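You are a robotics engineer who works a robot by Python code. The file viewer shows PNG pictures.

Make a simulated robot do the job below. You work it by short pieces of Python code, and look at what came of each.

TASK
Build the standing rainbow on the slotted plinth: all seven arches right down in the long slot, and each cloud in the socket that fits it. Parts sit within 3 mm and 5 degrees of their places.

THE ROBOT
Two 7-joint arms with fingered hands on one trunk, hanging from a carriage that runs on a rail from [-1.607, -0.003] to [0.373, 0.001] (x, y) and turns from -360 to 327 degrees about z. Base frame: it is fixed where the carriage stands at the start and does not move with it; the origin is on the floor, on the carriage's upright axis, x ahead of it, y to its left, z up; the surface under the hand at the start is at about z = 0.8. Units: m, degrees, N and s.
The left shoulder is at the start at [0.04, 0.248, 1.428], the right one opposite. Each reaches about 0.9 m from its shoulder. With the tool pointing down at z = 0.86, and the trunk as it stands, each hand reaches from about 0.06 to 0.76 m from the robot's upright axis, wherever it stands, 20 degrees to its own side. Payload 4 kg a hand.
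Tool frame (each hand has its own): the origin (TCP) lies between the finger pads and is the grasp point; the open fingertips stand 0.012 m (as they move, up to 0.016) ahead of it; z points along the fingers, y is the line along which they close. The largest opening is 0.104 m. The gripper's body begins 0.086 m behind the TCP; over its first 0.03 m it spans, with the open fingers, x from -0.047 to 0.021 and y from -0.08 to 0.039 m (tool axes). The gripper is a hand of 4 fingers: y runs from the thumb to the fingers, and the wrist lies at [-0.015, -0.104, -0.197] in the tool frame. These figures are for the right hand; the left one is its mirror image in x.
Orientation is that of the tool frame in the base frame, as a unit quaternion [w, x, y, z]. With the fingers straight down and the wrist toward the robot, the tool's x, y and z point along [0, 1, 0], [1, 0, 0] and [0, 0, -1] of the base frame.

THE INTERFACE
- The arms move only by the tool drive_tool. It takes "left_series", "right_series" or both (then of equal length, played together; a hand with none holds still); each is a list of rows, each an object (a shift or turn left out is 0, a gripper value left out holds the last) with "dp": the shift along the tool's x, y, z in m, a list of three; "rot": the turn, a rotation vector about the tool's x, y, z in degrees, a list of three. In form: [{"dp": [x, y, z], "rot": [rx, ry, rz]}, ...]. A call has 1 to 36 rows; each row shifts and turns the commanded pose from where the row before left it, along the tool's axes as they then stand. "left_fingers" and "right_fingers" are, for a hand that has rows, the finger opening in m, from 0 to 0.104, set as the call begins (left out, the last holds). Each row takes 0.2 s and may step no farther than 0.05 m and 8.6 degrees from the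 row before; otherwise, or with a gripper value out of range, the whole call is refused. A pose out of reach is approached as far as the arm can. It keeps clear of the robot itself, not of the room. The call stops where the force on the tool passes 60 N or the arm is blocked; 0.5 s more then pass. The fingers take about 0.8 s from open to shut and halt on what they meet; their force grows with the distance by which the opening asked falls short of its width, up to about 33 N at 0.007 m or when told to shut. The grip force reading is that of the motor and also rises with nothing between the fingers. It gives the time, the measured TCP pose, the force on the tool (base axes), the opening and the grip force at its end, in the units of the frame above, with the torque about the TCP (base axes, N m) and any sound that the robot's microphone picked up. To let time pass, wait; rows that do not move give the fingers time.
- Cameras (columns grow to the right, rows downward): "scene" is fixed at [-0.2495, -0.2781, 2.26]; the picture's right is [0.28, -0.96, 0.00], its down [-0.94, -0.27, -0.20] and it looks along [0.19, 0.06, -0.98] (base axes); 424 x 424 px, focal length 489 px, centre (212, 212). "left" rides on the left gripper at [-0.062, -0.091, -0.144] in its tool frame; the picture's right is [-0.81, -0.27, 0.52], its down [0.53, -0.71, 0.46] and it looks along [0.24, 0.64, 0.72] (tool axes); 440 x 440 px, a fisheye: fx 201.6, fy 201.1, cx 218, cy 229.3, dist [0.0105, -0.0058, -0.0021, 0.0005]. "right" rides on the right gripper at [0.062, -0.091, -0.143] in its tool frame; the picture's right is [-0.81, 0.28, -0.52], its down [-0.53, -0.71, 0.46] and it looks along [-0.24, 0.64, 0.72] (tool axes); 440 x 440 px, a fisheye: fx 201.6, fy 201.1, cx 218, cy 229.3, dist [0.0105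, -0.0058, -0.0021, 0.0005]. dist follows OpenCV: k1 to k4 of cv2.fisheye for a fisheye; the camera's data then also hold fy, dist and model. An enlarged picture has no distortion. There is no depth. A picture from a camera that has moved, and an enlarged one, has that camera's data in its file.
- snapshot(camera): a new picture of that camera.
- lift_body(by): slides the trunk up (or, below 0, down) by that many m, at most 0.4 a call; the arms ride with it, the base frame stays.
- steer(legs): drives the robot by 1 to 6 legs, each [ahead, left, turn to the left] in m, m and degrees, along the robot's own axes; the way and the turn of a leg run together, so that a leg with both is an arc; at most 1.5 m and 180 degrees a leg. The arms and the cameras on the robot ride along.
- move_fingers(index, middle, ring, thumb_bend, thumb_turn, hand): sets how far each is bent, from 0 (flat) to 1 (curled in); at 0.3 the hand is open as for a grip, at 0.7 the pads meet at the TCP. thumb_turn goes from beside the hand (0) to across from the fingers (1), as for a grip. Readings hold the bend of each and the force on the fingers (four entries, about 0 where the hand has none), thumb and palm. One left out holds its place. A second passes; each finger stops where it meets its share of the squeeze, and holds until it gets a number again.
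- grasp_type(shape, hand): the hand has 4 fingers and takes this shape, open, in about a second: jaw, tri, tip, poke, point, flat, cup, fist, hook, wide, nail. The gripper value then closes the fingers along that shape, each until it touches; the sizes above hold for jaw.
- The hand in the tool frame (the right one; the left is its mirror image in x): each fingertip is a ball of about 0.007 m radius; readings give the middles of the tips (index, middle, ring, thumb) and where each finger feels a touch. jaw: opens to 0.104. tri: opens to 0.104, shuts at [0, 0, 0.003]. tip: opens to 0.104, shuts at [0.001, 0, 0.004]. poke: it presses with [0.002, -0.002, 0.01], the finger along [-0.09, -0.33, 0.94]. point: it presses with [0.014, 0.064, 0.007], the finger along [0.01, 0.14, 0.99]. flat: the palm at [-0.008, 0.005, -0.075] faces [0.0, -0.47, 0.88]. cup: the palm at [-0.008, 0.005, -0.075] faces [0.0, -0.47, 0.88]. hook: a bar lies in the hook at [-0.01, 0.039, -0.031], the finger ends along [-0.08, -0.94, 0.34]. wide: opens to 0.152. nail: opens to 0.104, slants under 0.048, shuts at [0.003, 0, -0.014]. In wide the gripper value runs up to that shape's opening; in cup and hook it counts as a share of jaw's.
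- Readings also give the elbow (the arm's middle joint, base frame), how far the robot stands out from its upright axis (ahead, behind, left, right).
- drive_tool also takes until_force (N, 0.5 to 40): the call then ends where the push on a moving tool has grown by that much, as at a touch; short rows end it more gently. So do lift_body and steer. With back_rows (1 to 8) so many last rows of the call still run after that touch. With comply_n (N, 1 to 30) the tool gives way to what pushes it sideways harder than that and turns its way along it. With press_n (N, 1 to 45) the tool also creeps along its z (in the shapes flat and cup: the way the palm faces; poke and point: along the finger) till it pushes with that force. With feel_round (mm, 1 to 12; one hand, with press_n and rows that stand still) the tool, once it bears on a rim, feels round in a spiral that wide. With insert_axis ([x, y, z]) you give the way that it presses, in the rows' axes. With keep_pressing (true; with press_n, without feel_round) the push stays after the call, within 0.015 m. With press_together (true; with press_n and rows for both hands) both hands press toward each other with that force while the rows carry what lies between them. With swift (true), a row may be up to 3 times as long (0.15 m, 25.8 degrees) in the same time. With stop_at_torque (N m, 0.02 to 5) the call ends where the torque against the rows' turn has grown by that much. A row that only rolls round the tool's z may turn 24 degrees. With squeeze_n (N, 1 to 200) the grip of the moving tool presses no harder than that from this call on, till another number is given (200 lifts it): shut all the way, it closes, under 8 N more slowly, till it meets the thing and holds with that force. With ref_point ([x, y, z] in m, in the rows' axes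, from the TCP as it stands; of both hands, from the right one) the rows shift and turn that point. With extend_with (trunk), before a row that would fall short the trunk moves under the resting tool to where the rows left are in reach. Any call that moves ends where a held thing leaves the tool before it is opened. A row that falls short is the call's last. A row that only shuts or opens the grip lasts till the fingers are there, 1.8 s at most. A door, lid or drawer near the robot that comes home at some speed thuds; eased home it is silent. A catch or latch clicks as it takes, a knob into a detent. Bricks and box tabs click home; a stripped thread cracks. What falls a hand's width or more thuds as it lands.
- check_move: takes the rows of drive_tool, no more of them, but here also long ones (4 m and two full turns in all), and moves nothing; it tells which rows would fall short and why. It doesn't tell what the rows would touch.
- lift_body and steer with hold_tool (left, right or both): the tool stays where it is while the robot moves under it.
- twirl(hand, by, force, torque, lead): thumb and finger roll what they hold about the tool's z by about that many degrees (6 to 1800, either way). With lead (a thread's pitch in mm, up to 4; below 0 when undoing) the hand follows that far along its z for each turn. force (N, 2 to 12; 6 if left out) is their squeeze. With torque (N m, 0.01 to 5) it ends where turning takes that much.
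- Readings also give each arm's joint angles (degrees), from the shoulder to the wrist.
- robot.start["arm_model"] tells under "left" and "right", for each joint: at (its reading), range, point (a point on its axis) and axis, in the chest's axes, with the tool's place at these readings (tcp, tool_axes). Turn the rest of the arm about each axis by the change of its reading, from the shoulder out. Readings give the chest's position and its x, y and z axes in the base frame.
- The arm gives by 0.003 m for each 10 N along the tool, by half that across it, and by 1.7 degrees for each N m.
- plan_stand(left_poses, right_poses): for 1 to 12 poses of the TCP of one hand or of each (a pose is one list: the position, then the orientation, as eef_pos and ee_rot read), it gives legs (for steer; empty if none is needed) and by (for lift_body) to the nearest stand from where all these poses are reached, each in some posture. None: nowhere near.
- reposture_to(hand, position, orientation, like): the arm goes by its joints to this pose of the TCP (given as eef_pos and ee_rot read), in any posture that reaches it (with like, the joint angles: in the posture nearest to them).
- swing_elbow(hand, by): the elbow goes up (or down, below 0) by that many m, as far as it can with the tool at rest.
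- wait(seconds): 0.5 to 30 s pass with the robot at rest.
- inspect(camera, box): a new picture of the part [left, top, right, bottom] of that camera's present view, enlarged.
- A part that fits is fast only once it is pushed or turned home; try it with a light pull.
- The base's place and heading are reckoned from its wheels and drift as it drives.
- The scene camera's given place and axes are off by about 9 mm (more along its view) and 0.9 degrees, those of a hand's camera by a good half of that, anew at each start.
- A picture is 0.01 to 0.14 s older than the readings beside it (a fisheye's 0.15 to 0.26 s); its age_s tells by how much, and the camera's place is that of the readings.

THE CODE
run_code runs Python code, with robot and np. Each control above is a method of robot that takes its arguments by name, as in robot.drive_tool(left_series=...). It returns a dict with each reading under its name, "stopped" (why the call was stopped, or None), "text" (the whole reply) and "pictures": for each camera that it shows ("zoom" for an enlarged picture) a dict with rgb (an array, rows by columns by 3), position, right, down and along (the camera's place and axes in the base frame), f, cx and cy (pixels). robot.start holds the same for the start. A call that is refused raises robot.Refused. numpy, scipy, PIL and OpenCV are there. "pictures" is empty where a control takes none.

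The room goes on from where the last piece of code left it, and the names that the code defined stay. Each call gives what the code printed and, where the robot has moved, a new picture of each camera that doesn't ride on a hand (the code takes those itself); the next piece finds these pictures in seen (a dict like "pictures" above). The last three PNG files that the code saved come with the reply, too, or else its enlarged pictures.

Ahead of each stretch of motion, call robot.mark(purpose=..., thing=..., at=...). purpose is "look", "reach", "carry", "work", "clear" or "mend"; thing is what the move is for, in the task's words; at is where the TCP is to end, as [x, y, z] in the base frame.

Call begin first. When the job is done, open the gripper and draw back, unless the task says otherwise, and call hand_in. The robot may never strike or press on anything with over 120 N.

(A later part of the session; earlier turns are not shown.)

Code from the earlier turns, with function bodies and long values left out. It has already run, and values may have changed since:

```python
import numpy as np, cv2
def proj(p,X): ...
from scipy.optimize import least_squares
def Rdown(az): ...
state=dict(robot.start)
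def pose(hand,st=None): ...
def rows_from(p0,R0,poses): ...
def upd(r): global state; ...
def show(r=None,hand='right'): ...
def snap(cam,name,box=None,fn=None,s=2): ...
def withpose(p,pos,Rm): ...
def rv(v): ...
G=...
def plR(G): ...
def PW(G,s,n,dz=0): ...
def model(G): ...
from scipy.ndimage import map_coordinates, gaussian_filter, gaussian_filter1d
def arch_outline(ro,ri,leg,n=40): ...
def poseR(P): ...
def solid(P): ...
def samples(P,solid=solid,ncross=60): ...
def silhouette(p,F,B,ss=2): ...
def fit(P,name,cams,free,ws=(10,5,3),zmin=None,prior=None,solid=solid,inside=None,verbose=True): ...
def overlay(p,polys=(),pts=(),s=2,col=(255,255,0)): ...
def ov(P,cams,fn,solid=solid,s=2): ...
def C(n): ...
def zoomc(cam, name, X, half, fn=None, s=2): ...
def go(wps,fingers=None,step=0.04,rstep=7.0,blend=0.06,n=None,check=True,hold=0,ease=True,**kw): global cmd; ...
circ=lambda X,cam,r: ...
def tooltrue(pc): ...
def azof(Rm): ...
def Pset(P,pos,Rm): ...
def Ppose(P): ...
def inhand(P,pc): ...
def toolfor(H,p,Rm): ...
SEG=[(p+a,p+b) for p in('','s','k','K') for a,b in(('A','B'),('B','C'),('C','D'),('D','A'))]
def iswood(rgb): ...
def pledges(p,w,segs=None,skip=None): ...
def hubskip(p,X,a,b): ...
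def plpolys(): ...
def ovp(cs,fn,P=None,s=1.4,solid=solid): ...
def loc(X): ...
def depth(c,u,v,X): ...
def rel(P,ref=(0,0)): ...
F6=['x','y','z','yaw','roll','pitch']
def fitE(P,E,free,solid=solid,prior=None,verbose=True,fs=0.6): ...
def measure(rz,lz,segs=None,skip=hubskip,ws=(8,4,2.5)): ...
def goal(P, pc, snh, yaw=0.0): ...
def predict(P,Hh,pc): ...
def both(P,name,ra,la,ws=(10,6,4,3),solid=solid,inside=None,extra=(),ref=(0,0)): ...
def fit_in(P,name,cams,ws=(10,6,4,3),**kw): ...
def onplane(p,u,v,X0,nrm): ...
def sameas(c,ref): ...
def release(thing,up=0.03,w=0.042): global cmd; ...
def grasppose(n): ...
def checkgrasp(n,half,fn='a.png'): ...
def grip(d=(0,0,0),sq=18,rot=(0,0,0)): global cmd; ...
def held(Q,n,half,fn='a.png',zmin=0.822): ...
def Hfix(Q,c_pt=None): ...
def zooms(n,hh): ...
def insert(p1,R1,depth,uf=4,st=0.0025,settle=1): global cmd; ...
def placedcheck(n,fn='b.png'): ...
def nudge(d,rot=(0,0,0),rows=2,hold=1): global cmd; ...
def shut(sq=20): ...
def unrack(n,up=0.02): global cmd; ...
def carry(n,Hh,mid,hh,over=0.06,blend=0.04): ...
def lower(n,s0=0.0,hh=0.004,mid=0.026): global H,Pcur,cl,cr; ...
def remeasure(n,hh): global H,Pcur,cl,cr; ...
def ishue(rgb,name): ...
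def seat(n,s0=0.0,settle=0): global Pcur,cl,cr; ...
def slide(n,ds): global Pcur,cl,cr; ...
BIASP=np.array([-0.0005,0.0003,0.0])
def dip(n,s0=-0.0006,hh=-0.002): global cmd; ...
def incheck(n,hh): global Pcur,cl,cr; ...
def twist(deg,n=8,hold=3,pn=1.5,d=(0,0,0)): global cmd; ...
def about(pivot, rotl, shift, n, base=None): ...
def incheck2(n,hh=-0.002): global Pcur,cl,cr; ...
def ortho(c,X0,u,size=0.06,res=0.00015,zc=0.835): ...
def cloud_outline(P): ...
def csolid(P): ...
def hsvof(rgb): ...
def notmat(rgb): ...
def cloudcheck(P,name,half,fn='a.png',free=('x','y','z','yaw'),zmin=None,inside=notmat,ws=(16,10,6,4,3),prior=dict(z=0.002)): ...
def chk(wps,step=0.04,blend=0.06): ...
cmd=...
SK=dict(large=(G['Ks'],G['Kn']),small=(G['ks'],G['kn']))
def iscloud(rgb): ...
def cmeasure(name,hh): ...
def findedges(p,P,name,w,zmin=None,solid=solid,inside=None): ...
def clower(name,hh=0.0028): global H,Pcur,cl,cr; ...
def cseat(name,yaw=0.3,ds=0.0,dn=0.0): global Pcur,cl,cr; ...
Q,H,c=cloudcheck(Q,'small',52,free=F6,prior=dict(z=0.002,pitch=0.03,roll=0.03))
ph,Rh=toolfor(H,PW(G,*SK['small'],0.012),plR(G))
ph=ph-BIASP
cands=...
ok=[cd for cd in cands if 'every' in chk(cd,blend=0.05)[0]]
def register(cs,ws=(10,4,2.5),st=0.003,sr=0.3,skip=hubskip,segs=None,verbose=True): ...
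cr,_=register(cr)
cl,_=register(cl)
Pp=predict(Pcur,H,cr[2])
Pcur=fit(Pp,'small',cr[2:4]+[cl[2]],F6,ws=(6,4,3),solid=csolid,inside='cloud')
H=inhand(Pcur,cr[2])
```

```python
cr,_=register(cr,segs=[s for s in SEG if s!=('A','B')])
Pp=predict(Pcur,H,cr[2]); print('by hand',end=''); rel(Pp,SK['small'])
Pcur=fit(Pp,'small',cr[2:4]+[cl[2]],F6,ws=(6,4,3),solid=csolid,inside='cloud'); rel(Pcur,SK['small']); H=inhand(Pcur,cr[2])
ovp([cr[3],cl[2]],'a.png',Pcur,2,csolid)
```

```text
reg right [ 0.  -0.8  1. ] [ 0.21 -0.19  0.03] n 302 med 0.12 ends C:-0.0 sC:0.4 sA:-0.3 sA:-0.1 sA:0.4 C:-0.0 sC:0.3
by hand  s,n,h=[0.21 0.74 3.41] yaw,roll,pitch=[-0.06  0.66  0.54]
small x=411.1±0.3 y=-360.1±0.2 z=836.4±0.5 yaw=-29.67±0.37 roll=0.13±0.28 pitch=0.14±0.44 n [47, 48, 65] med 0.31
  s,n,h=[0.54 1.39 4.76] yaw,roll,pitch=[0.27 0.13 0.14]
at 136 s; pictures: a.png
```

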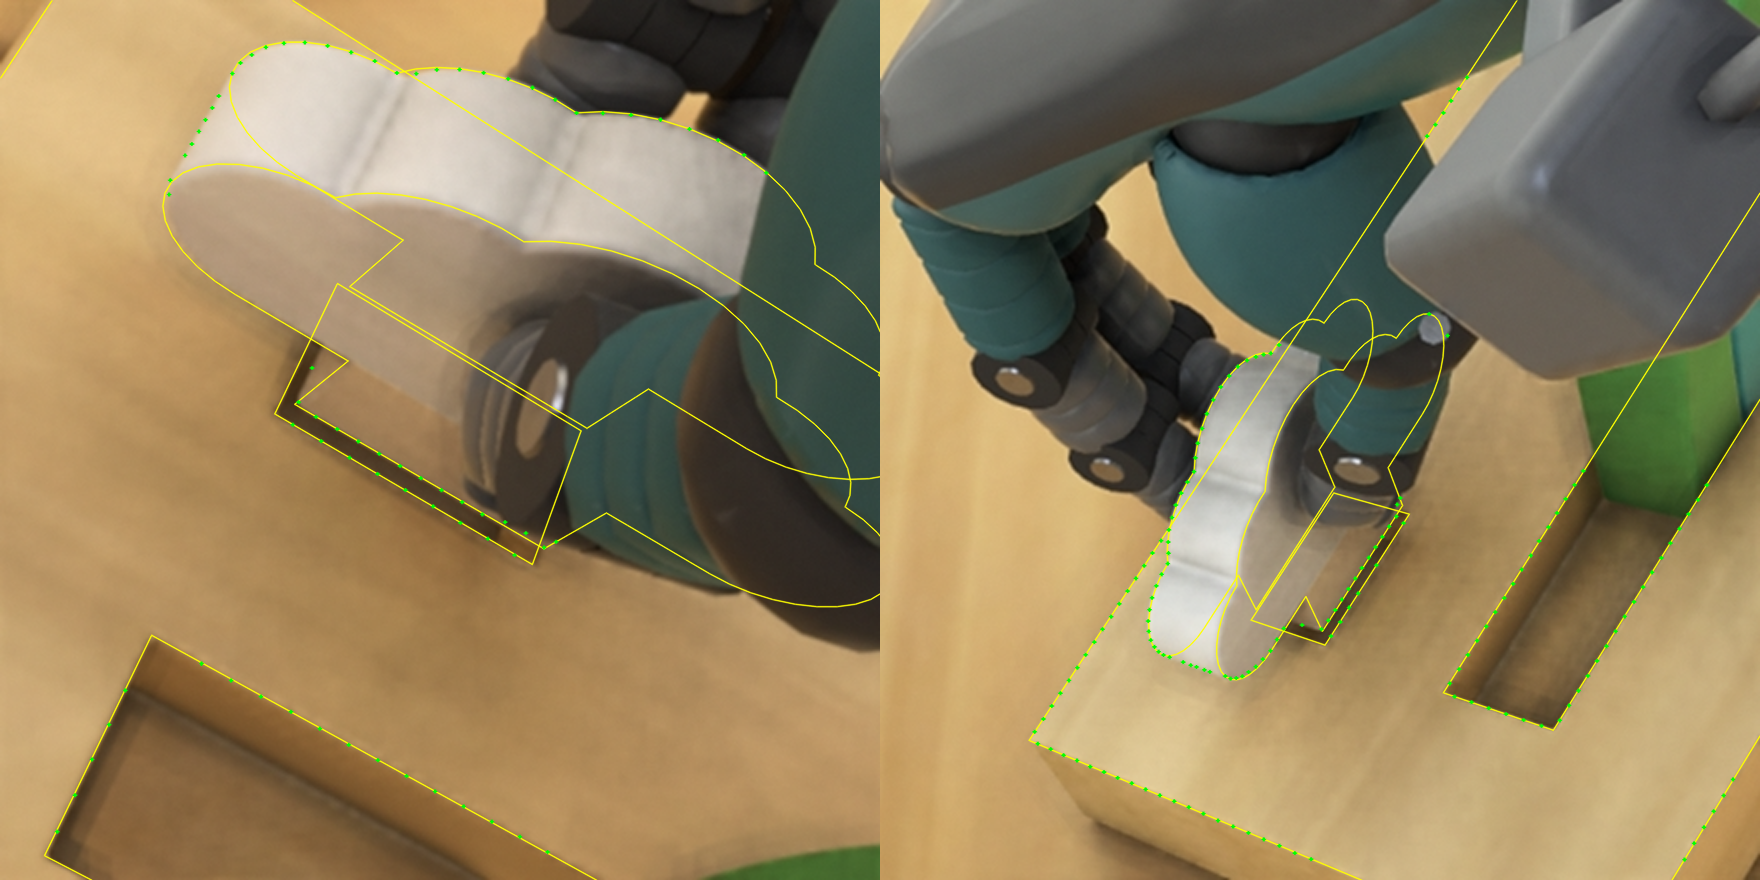

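```python
print(H[0],loc(tooltrue(cr[2])[0]))
d=np.array(cr[2]['position'])-Ppose(Pcur)[0]; d/=d[2]
Pcur=Pset(Pcur,Ppose(Pcur)[0]-d*0.0011,Ppose(Pcur)[1]); rel(Pcur,SK['small']); H=inhand(Pcur,cr[2])
SEG_all=list(SEG)
cseat('small',yaw=0.0)
```

```text
[-0.0019 -0.0007  0.0359] [ 0.1199 -0.0382  0.0407]
  s,n,h=[0.21 0.79 3.66] yaw,roll,pitch=[0.27 0.13 0.14]
t=138.9 stop=stopped in row 9 (right hand): the force on the tool changed by as much as was asked; the commanded pose now lies on the row's line, as far along as the tool got right p=[ 0.4123 -0.3615  0.8575] az=-118.40 zax=[-0.004  -0.0403 -0.9992] F=[0.9, 1.0, 1.5] M=[0.04, -0.02, -0.02] w=0.0085 gf=11.2 ff=[5.1, 5.7, 0.0, 0.0, 10.9, 0.0]
   q=[23.2, -3.8, -85.9, 63.2, -13.7, -83.4, 114.6] elbow=[0.142, -0.1695, 1.1941] chest=[0.3367, 0.0002, 1.4886]
   went down 15.0 rows 9 [[0.0075, 0.0063, 0.0041], [-0.0086, 0.0052, 0.0045], None, [-0.0001, -0.0089, 0.0029]] []
reg right [ 0.2  0.4 -1.8] [-0.54  0.38 -0.06] n 293 med 0.18 ends C:0.0 sC:0.5 A:-0.3 sA:0.1 A:1.2 sA:0.1 sA:0.7 C:-0.1 sC:0.5
reg left [-1.7 -0.8  1.5] [-0.14 -0.15  0.09] n 262 med 0.13 ends A:-0.1 sA:0.1 A:0.1 sA:0.2
by hand  s,n,h=[ -0.31  -1.56 -13.41] yaw,roll,pitch=[ 0.15 -1.02  0.12]
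small x=410.8±1.3 y=-360.8±1.5 z=818.1±0.8 yaw=-29.59±1.21 roll=2.87±2.46 pitch=-2.08±1.45 n [31, 29, 42] med 0.28
  s,n,h=[  0.67   0.58 -13.53] yaw,roll,pitch=[ 0.34  2.87 -2.08]
at 139 s; pictures: scene, a.png, b.png
```

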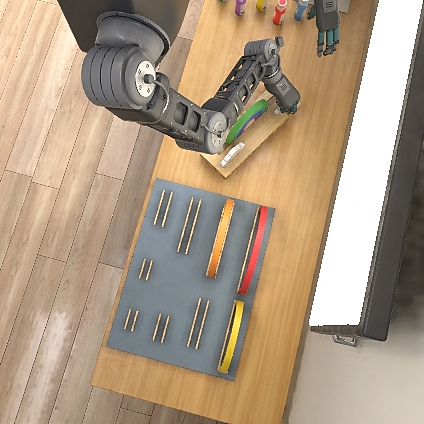

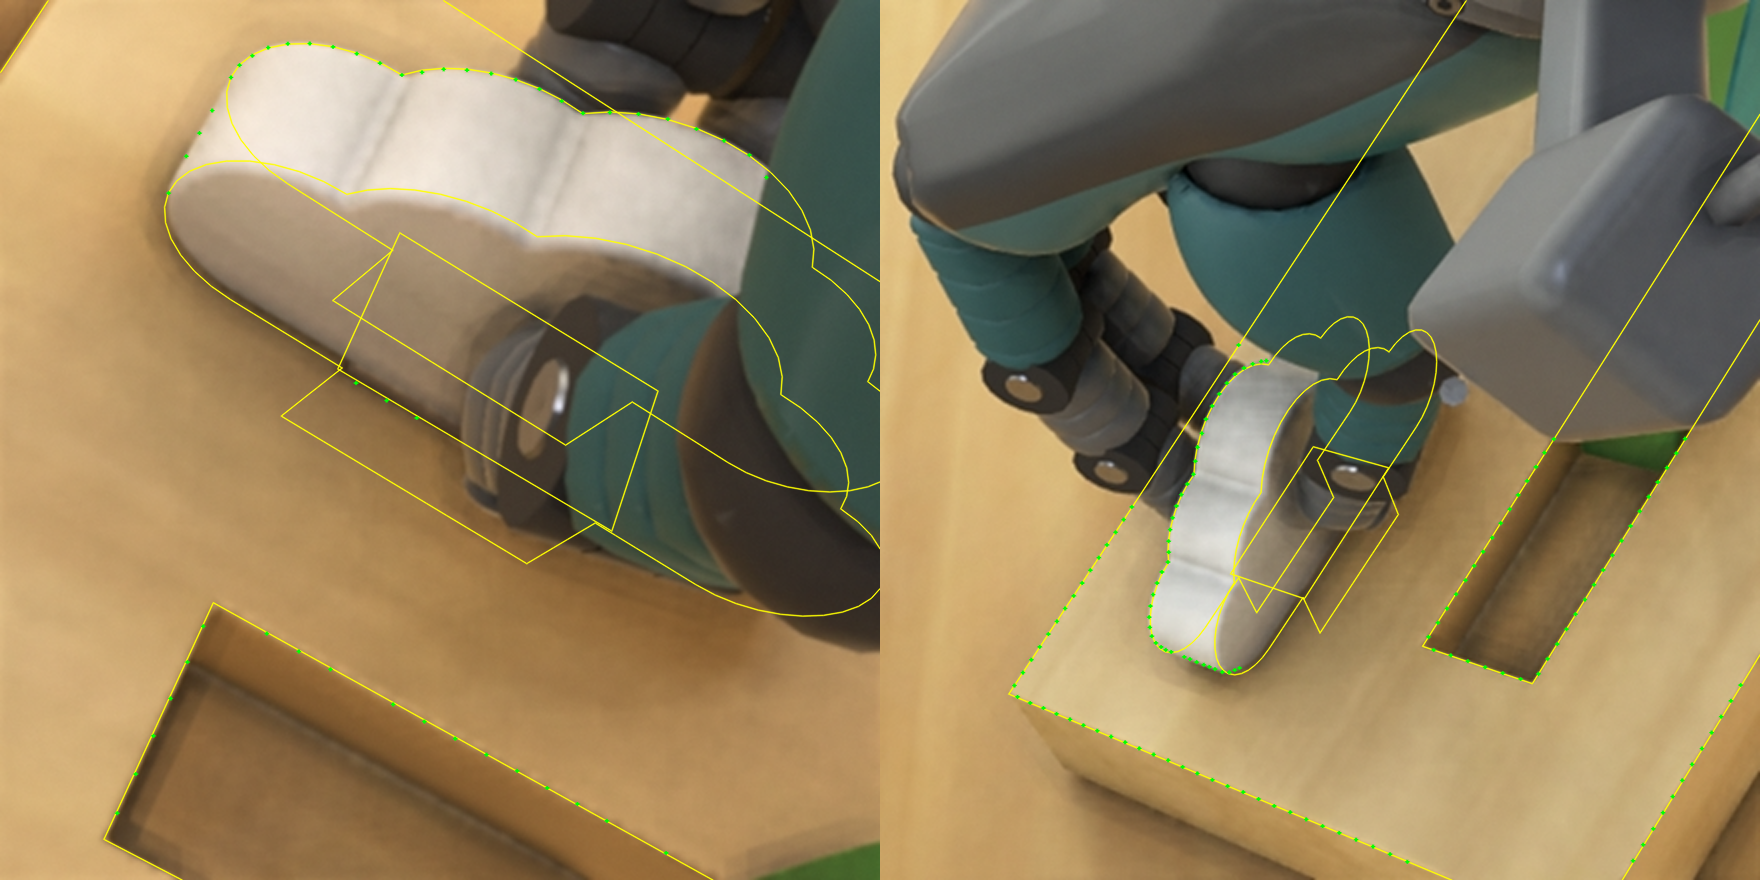

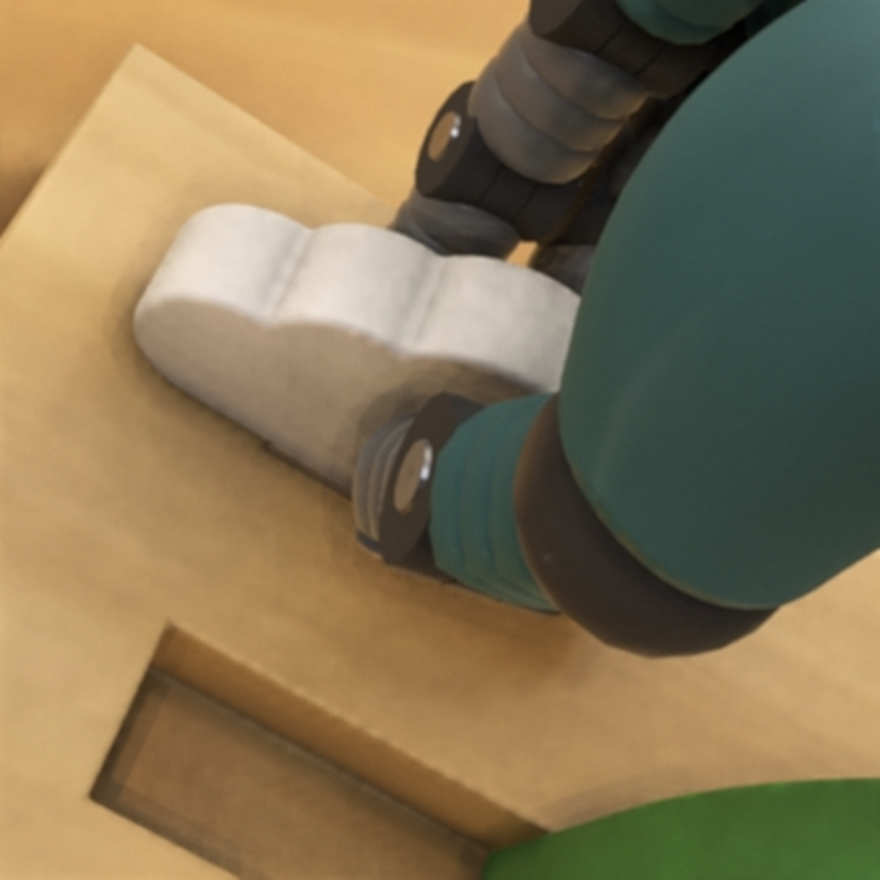

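```python
def insert(p1,R1,depth,uf=4,st=0.0025,settle=1):
    global cmd
    n=int(np.ceil(depth/st)); ps=[(p1,R1)]*(1+settle)+[(p1-[0,0,depth*(i+1)/n],R1) for i in range(n)]
    rows=rows_from(cmd[0],cmd[1],ps); z0=pose('right')[0][2]
    r=upd(robot.drive_tool(right_series=rows,until_force=uf)); show()
    cmd=[np.r_[p1[:2],pose('right')[0][2]],R1] if r['stopped'] else [ps[-1][0],ps[-1][1]]
    print('   went down',round((z0-pose('right')[0][2])*1000,1),'rows',len(rows),r.get('right_touch'),[l for l in r['text'].split('\n') if any(w in l for w in('sound','heard','short'))]); return r
release('small cloud',up=0.045,w=0.032)
BIAS=np.array([-0.001,-0.0005,0.0])
pg,Rg=grasppose('yellow')
robot.mark(purpose='reach',thing='yellow arch',at=[float(v) for v in pg])
cands=[[(cmd[0]+[-0.015,0.0,0.09],Rdown(-118)),((x,y,z_),Rdown(a)),(pg+[0.01,0,0.085],Rg),(pg,Rg)] for x,y,z_,a in[(0.0,-0.37,1.025,-100),(-0.05,-0.33,1.025,-96)]]
ok=[cd for cd in cands if 'every' in chk(cd)[0]]; print(len(ok))
if ok:
    r=go(ok[0],hold=2,fingers=0.042)
    Q,c=checkgrasp('yellow',100)
    snap('scene','Spl3',[190,75,310,195],'b.png')
```

```text
t=141.2 stop=None right p=[ 0.4123 -0.3594  0.9026] az=-118.40 zax=[-0.004  -0.0403 -0.9992] F=[0.6, -1.0, 0.4] M=[0.03, 0.01, 0.02] w=0.0318 gf=0.0 ff=[0.1, 0.0, 0.0, 0.0, 0.1, 0.0]
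   q=[23.8, -0.5, -84.2, 74.3, -13.3, -90.6, 110.8] elbow=[0.1221, -0.1717, 1.1924] chest=[0.3367, 0.0002, 1.4886]
[]
2
t=147.4 stop=None right p=[-0.3012 -0.3739  0.932 ] az=-90.11 zax=[-0.006  0.    -1.   ] F=[0.3, -0.2, -0.5] M=[0.01, 0.0, 0.02] w=0.0399 gf=0.0 ff=[0.1, 0.1, 0.0, 0.0, 0.0, 0.0]
   q=[-12.7, 74.0, -30.1, 70.6, -45.2, 12.4, 120.4] elbow=[-0.2219, -0.0438, 1.3795] chest=[0.3367, 0.0002, 1.4883]
   rows 26 read-cmd mm [2.  3.5 1. ] tips [[0.0084, 0.0282, 0.0042], [-0.009, 0.0286, 0.0045], [-0.0252, -0.0067, -0.056], [-0.0004, -0.0289, 0.0031]]
yellow x=-302.6±0.3 y=-379.5±0.4 z=807.7±0.7 yaw=-0.00±0.34 n [70] med 0.27
crown in tool mm [0.6 4.5 2.7] tool az -90.24 true-cmd [-0.1  2.4  0.9]
at 147 s; pictures: scene, a.png, b.png
```

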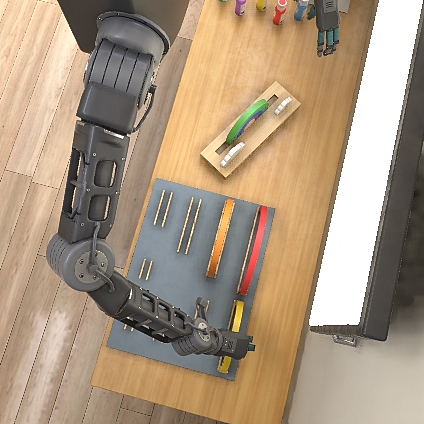

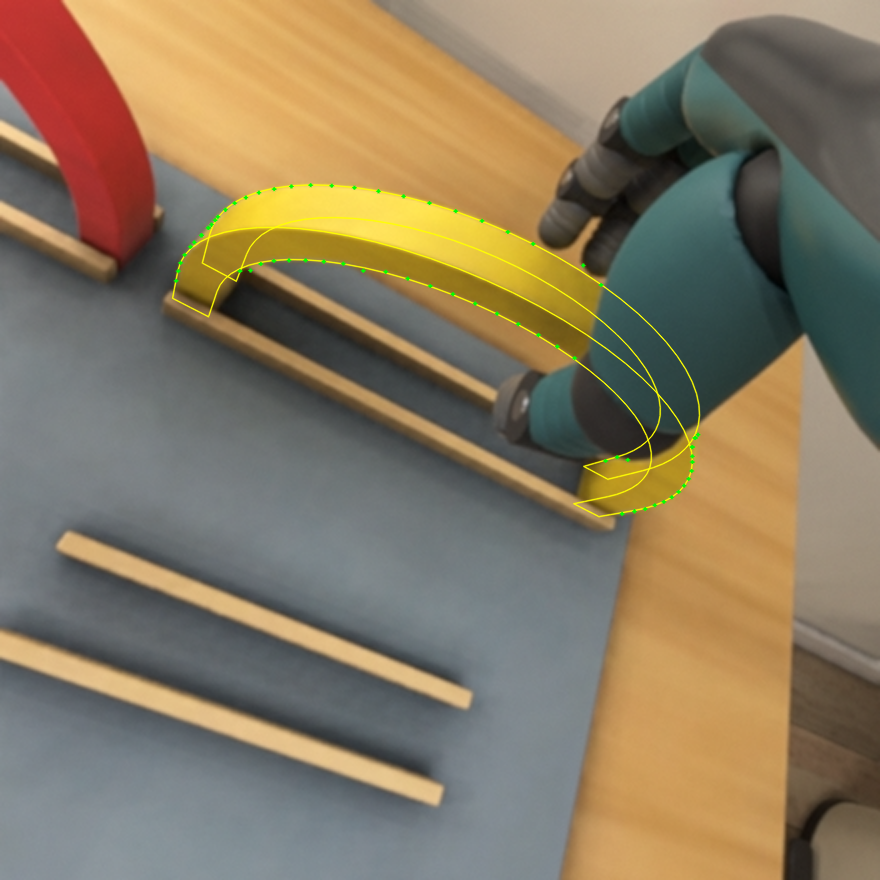

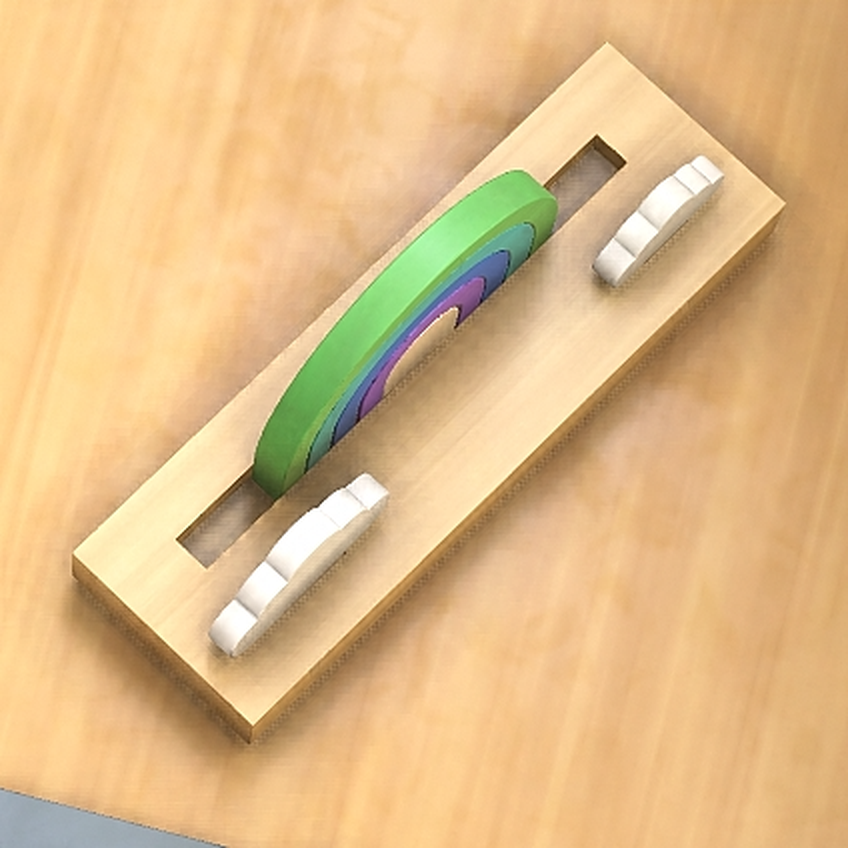

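```python
nudge((0.0005,0.0027,0.0005),rows=2,hold=1)
Q,c=checkgrasp('yellow',100)
ph,Rh=PW(G,0,0,0.05+0.124),Rdown(-120)
for mid in([(cmd[0]+[0,0,0.02],cmd[1]),((-0.3,-0.375,1.07),Rdown(-90)),((-0.17,-0.36,1.115),Rdown(-92)),((0.1,-0.35,1.115),Rdown(-102))],):
    print(chk(mid+[(ph+[0,0,0.085],Rh),(ph,Rh)],blend=0.04))
```

```text
t=148.1 stop=None right p=[-0.3012 -0.3763  0.9319] az=-90.23 zax=[-0.004  0.    -1.   ] F=[-0.1, 0.0, 0.1] M=[0.02, 0.01, 0.01] w=0.0399 gf=0.1 ff=[0.0, 0.0, 0.0, 0.0, 0.0, 0.1]
   q=[-11.7, 74.0, -31.1, 70.5, -45.7, 12.3, 121.1] elbow=[-0.2181, -0.0412, 1.3801] chest=[0.3368, 0.0002, 1.4883]
yellow x=-301.4±0.3 y=-378.6±0.4 z=807.0±0.6 yaw=-0.05±0.30 n [70] med 0.25
crown in tool mm [0.4 2.  3.1] tool az -90.35 true-cmd [0.9 3.5 1.1]
('every row is in reach', 24)
at 148 s; pictures: scene, a.png
```

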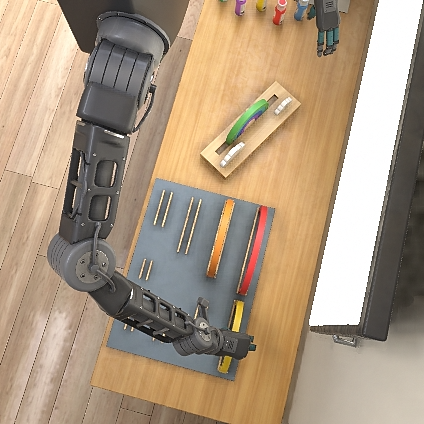

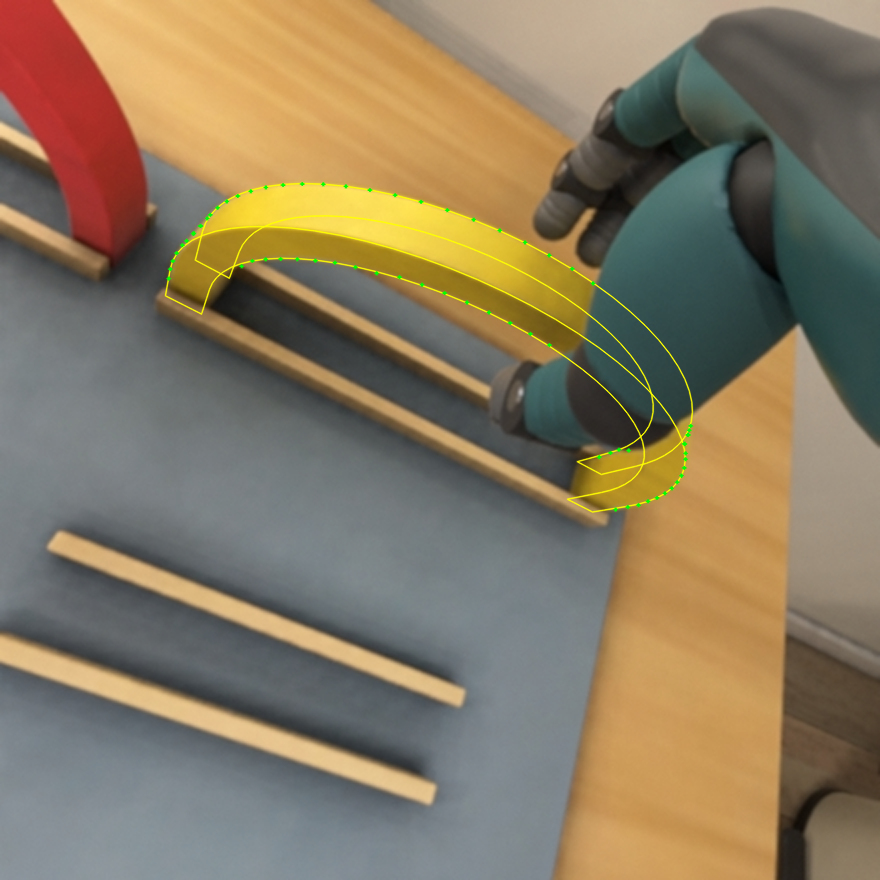

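```python
def pinch(sq):
    shut(sq)
    if state['right_finger forces'][4]<0.85*sq: upd(robot.wait(seconds=0.6)); print(state['right_finger forces'],state['right_touch'],state['right_gripper_width'])
pinch(14)
```

```text
t=150.0 stop=None right p=[-0.3008 -0.3769  0.9312] az=-90.11 zax=[-0.004  0.    -1.   ] F=[-0.2, -0.4, -0.2] M=[0.03, 0.01, -0.01] w=0.0129 gf=13.9 ff=[7.4, 5.7, 0.1, 0.1, 12.9, 0.0]
   q=[-11.5, 73.8, -31.2, 70.3, -45.8, 12.4, 121.1] elbow=[-0.2186, -0.0432, 1.3783] chest=[0.3368, 0.0003, 1.4883]
    [[0.0093, 0.0075, 0.0045], [-0.0089, 0.0078, 0.0037], None, [0.0, -0.0097, 0.0034]] [0.05, -0.17, 0.13]
at 150 s; pictures: scene
```

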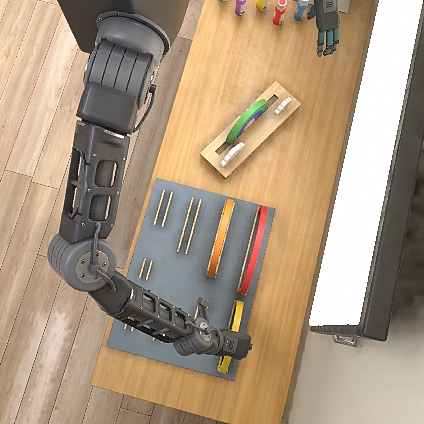

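```python
r=unrack('yellow arch')
Q,H=held(dict(Q,z=Q['z']+0.02),'yellow',100,'a.png',zmin=None)
```

```text
t=151.4 stop=None right p=[-0.3019 -0.3762  0.9511] az=-90.11 zax=[-0.006  0.    -1.   ] F=[0.1, 0.9, -1.3] M=[-0.01, -0.04, -0.02] w=0.0129 gf=13.9 ff=[6.8, 6.4, 0.0, 0.0, 13.3, 0.1]
   q=[-14.9, 78.1, -29.9, 74.3, -43.0, 10.9, 122.0] elbow=[-0.2243, -0.0438, 1.4039] chest=[0.3368, 0.0003, 1.4883]
    [[0.0086, 0.0078, 0.0037], [-0.008, 0.0082, 0.0041], None, [0.0, -0.0101, 0.0028]]
yellow x=-302.4±0.4 y=-378.2±0.4 z=827.2±0.6 yaw=0.60±0.21 roll=0.07±0.31 pitch=0.19±0.68 n [94] med 0.22
in hand [  0.2   0.3 123.7] [ 0.14 -0.09  0.93]
at 151 s; pictures: scene, a.png
```

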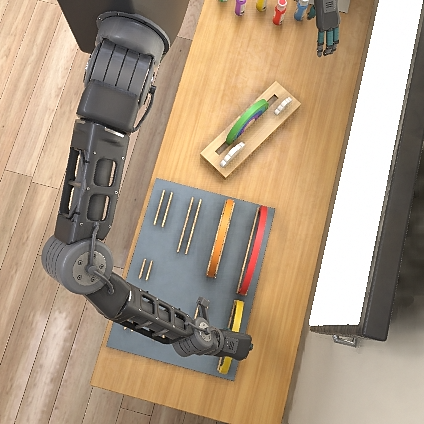

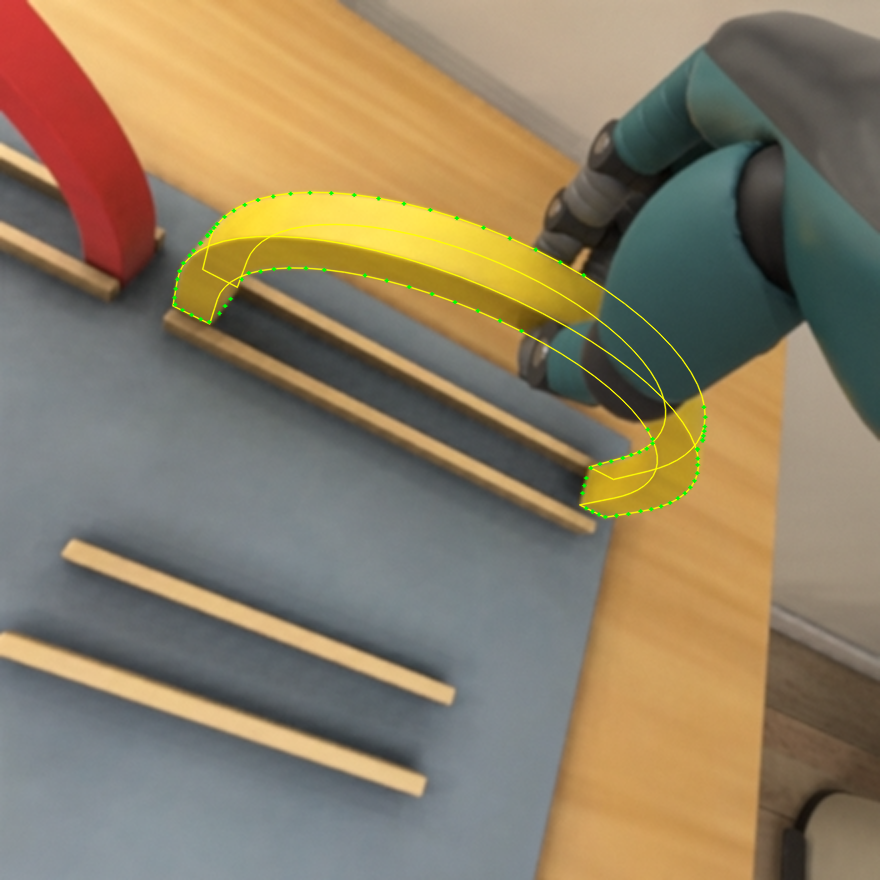

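```python
r=carry('yellow',H,[((-0.3,-0.375,1.07),Rdown(-90)),((-0.17,-0.36,1.115),Rdown(-92)),((0.1,-0.35,1.115),Rdown(-102))],0.05,over=0.085)
cr,cl=measure(*zooms('yellow',0.05)); Pcur=both(predict(Q,H,cr[2]),'yellow',cr[2:],cl[2:],ws=(12,8,4,3)); ovp([cr[2],cl[2]],'a.png',Pcur,2)
```

```text
t=158.3 stop=None right p=[ 0.3298 -0.2653  1.0046] az=-120.85 zax=[-0.0053  0.0035 -1.    ] F=[-0.4, 0.3, -0.6] M=[0.01, 0.02, -0.01] w=0.0129 gf=14.2 ff=[7.1, 5.8, 0.0, 0.1, 12.9, 0.0]
   q=[-3.1, 12.0, -66.7, 113.2, -35.8, -104.0, 89.9] elbow=[0.0458, -0.0336, 1.1646] chest=[0.3368, 0.0002, 1.4887]
   rows 26 read-cmd mm [ 1.3  2.  -0.7] tips [[0.0088, 0.0119, 0.0042], [-0.0082, 0.0131, 0.0035], [-0.0249, -0.0038, -0.0662], [0.0, -0.0148, 0.0032]]
    ['right_touch: [[0.0092, 0.0076, 0.0043], [-0.0083, 0.008, 0.0032], -, [0.0, -0.0096, 0.0032]]']
reg right [-0.8 -0.1 -0.6] [ 0.06 -0.08  0.04] n 730 med 0.12 ends C:0.0 sC:-0.0 A:0.0 sA:0.0 A:-0.3 C:0.2 sA:0.0 sC:0.3 A:0.1 sA:-0.1 C:-0.1 sC:-0.2
reg left [-1.5 -1.6  1.3] [-0.03 -0.06  0.01] n 526 med 0.14 ends C:0.0 sC:0.1 A:-0.0 sA:0.0 C:-0.2 sC:-0.1
R  s,n,h=[ 0.95  2.61 48.35] yaw,roll,pitch=[-0.52  0.87  0.27] feet -:[ 0.96  3.46 48.79] +:[ 0.95  1.76 47.9 ]
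L  s,n,h=[ 1.3   2.89 49.5 ] yaw,roll,pitch=[-0.39  0.89  0.31] feet -:[ 1.31  3.53 50.01] +:[ 1.3   2.25 48.99]
 n [98, 40, 38, 76, 32] med 0.32 p90 1.11
yellow x=329.9±0.2 y=-265.7±0.1 z=880.2±0.3 yaw=-30.42±0.07 roll=0.91±0.15 pitch=0.16±0.20 n [98, 39, 39, 76, 32] med 0.31
J  s,n,h=[ 0.97  2.71 48.6 ] yaw,roll,pitch=[-0.49  0.91  0.16] feet -:[ 0.97  3.5  48.86] +:[ 0.97  1.91 48.34]
at 158 s; pictures: scene, a.png
```

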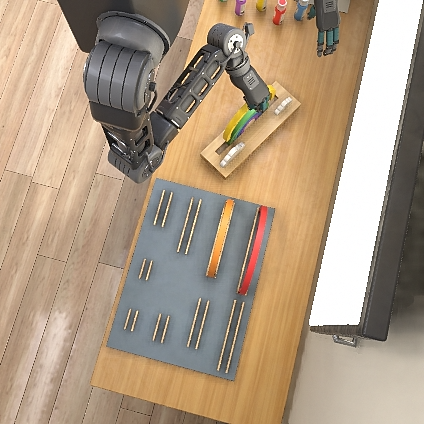

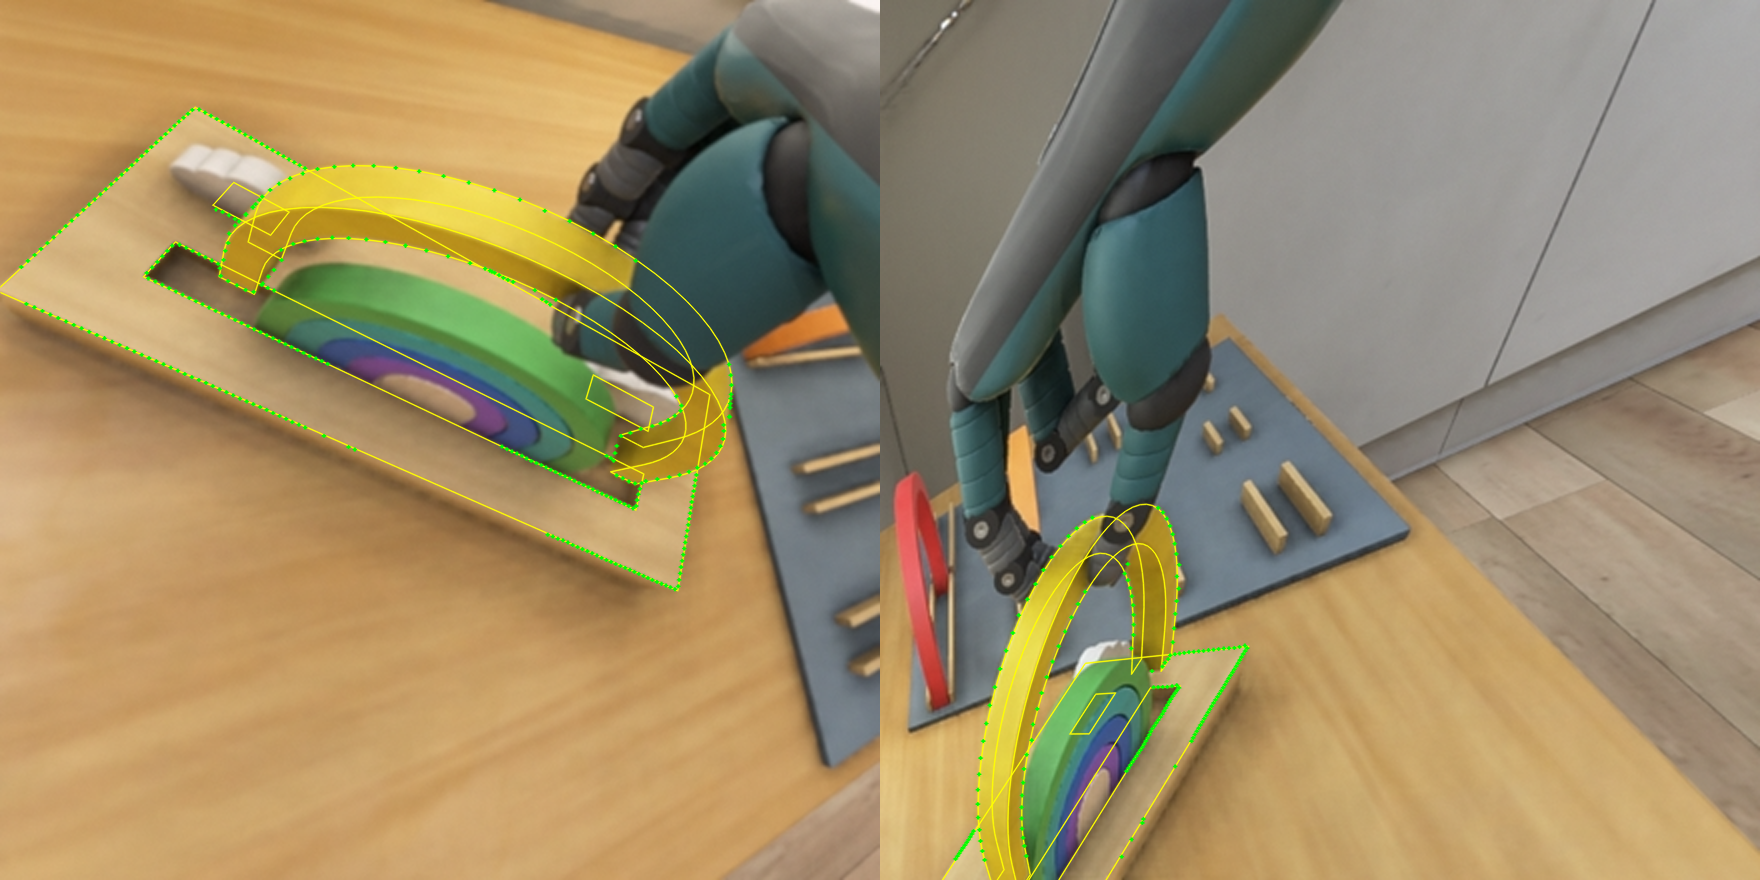

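```python
lower('yellow',-0.0005)
```

```text
t=160.0 stop=None right p=[ 0.3286 -0.2656  0.9593] az=-120.38 zax=[-0.01   -0.0139 -0.9999] F=[-0.2, -0.5, 0.3] M=[0.0, 0.0, 0.03] w=0.0129 gf=13.9 ff=[7.1, 5.8, 0.1, 0.0, 13.0, 0.0]
   q=[-3.2, 13.0, -67.6, 106.6, -35.9, -97.9, 94.8] elbow=[0.0425, -0.033, 1.166] chest=[0.3368, 0.0003, 1.4883]
   rows 8 read-cmd mm [ 2.1  1.5 -1.4] tips [[0.0088, 0.0119, 0.0042], [-0.0082, 0.0131, 0.0035], [-0.0249, -0.0038, -0.0662], [0.0, -0.0148, 0.0032]]
    ['right_touch: [[0.0081, 0.0082, 0.0042], [-0.0076, 0.0077, 0.0033], -, [-0.0004, -0.0096, 0.0032]]']
reg right [-1.3  0.3 -0.1] [ 0.02 -0.15  0.04] n 727 med 0.14 ends C:-0.2 sC:-0.4 A:0.1 sA:-0.1 A:-0.3 C:0.1 sA:-0.1 sC:0.2 A:0.1 sA:-0.2 C:0.2 sC:-0.0
reg left [-1.2 -1.5  1.1] [-0.05 -0.04  0.03] n 552 med 0.12 ends C:0.1 sC:-0.0 A:-0.1 sA:-0.1 C:-0.2 sC:-0.2 A:0.2 sA:0.1
R  s,n,h=[-0.1  -1.09  4.34] yaw,roll,pitch=[ 0.16 -0.34 -0.74] feet -:[-0.09 -1.36  3.13] +:[-0.11 -0.81  5.55]
L  s,n,h=[ 0.4  -1.21  5.04] yaw,roll,pitch=[ 0.25 -0.4  -0.05] feet -:[ 0.4  -1.62  4.96] +:[ 0.4  -0.8   5.12]
 n [83, 35, 31, 63, 35] med 0.36 p90 1.01
yellow x=326.7±0.3 y=-268.5±0.2 z=835.8±0.4 yaw=-29.90±0.09 roll=-0.37±0.20 pitch=0.04±0.55 n [88, 34, 31, 65, 35] med 0.36
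J  s,n,h=[-0.4  -1.34  4.14] yaw,roll,pitch=[ 0.04 -0.37  0.04] feet -:[-0.4  -1.4   4.21] +:[-0.4  -1.28  4.08]
[ 0.0004 -0.0007  0.1238]
at 160 s; pictures: scene, a.png
```

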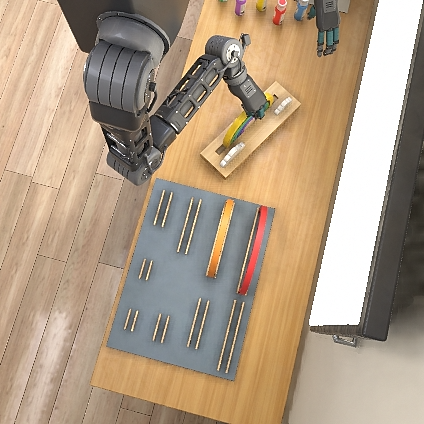

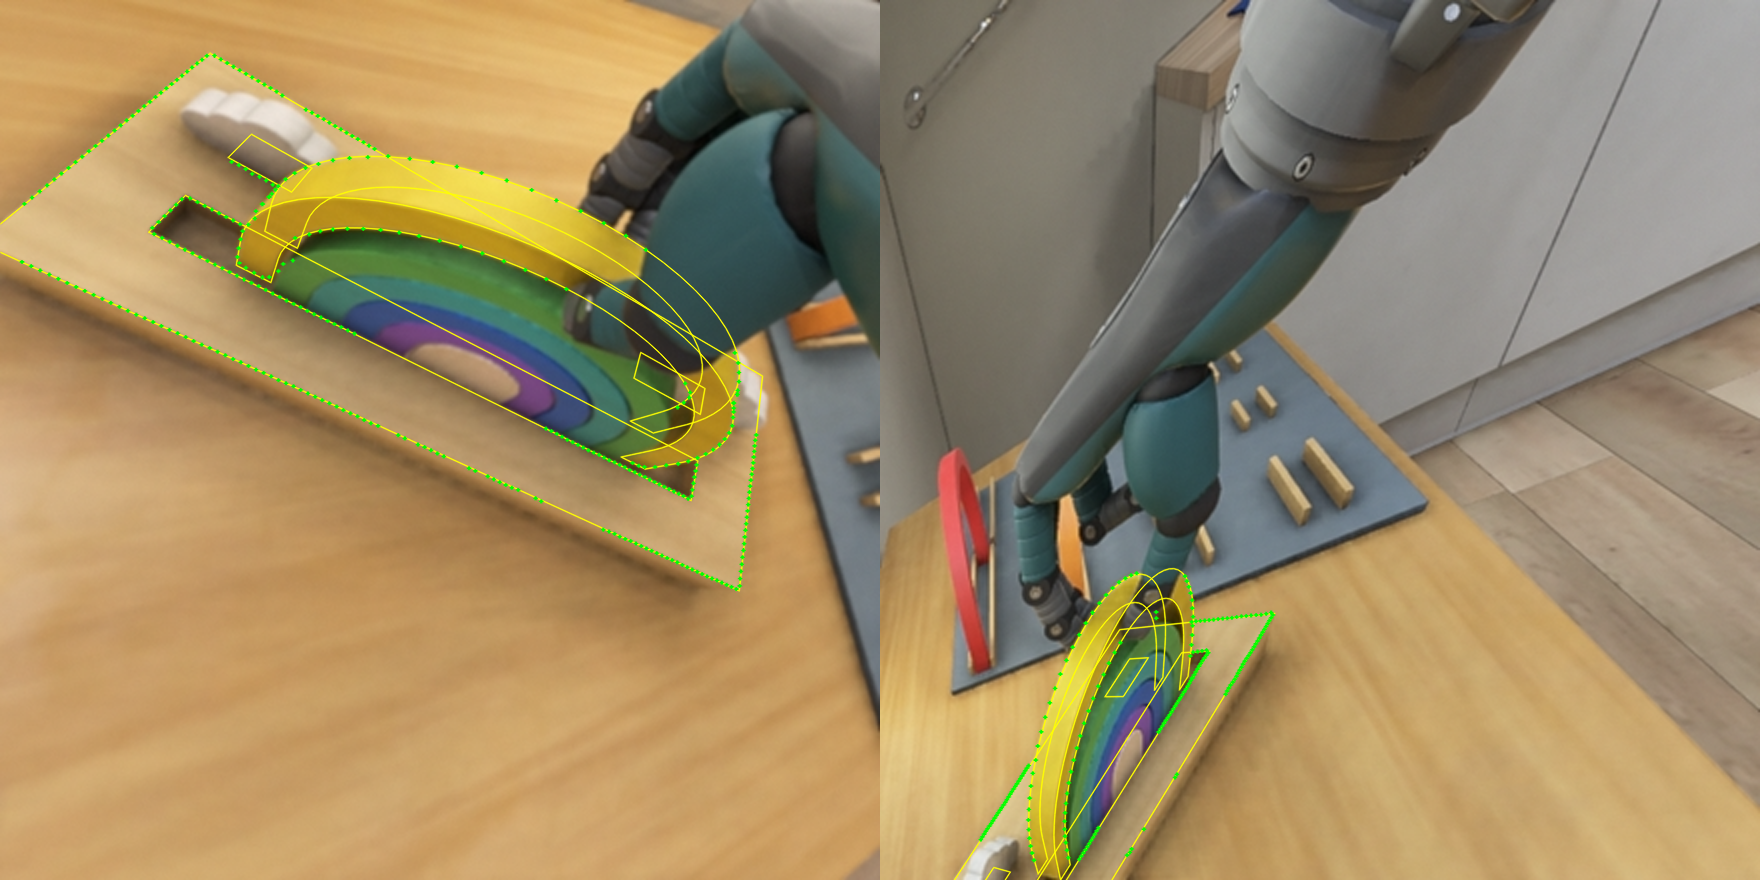

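```python
import inspect as _i
r=seat('yellow',-0.0007,settle=1)
```

```text
t=162.7 stop=stopped in row 10 (right hand): the force on the tool changed by as much as was asked; the commanded pose now lies on the row's line, as far along as the tool got right p=[ 0.3275 -0.2657  0.9453] az=-120.38 zax=[-0.01   -0.0139 -0.9999] F=[-0.2, 0.5, 0.2] M=[0.05, 0.0, -0.01] w=0.013 gf=13.2 ff=[7.4, 6.2, 0.1, 0.1, 14.0, 0.0]
   q=[-3.4, 12.8, -67.4, 104.0, -36.0, -95.8, 96.0] elbow=[0.0415, -0.0308, 1.1659] chest=[0.3368, 0.0003, 1.4883]
   went down 14.0 rows 10 [[0.0093, 0.0081, 0.0036], [-0.008, 0.0089, 0.0026], None, [-0.0001, -0.0101, 0.0029]] []
reg right [-2.  -1.4 -0.8] [-0.03 -0.02  0.01] n 752 med 0.14 ends C:-0.0 sC:-0.1 A:0.1 sA:-0.2 A:-0.2 C:0.1 sA:-0.1 sC:0.2 A:0.1 sA:-0.1 C:0.0 sC:-0.1
reg left [-1.3 -1.7  0.8] [-0.05 -0.03  0.  ] n 664 med 0.17 ends C:0.0 sC:0.1 A:0.1 sA:0.1 C:-0.1 sC:-0.1 A:-0.2 sA:-0.2
by hand  s,n,h=[ -0.21  -1.24 -11.15] yaw,roll,pitch=[ 0.02 -0.31 -0.02] feet -:[ -0.21  -1.27 -11.18] +:[ -0.21  -1.2  -11.11]
yellow x=327.1±0.2 y=-267.4±0.2 z=821.0±0.3 yaw=-29.93±0.08 roll=0.04±0.21 pitch=-0.02±0.22 n [71, 29, 22, 60, 24] med 0.25
  s,n,h=[ -0.55  -0.17 -10.61] yaw,roll,pitch=[ 0.    0.04 -0.02] feet -:[ -0.55  -0.18 -10.63] +:[ -0.55  -0.16 -10.58]
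at 163 s; pictures: scene, a.png
```

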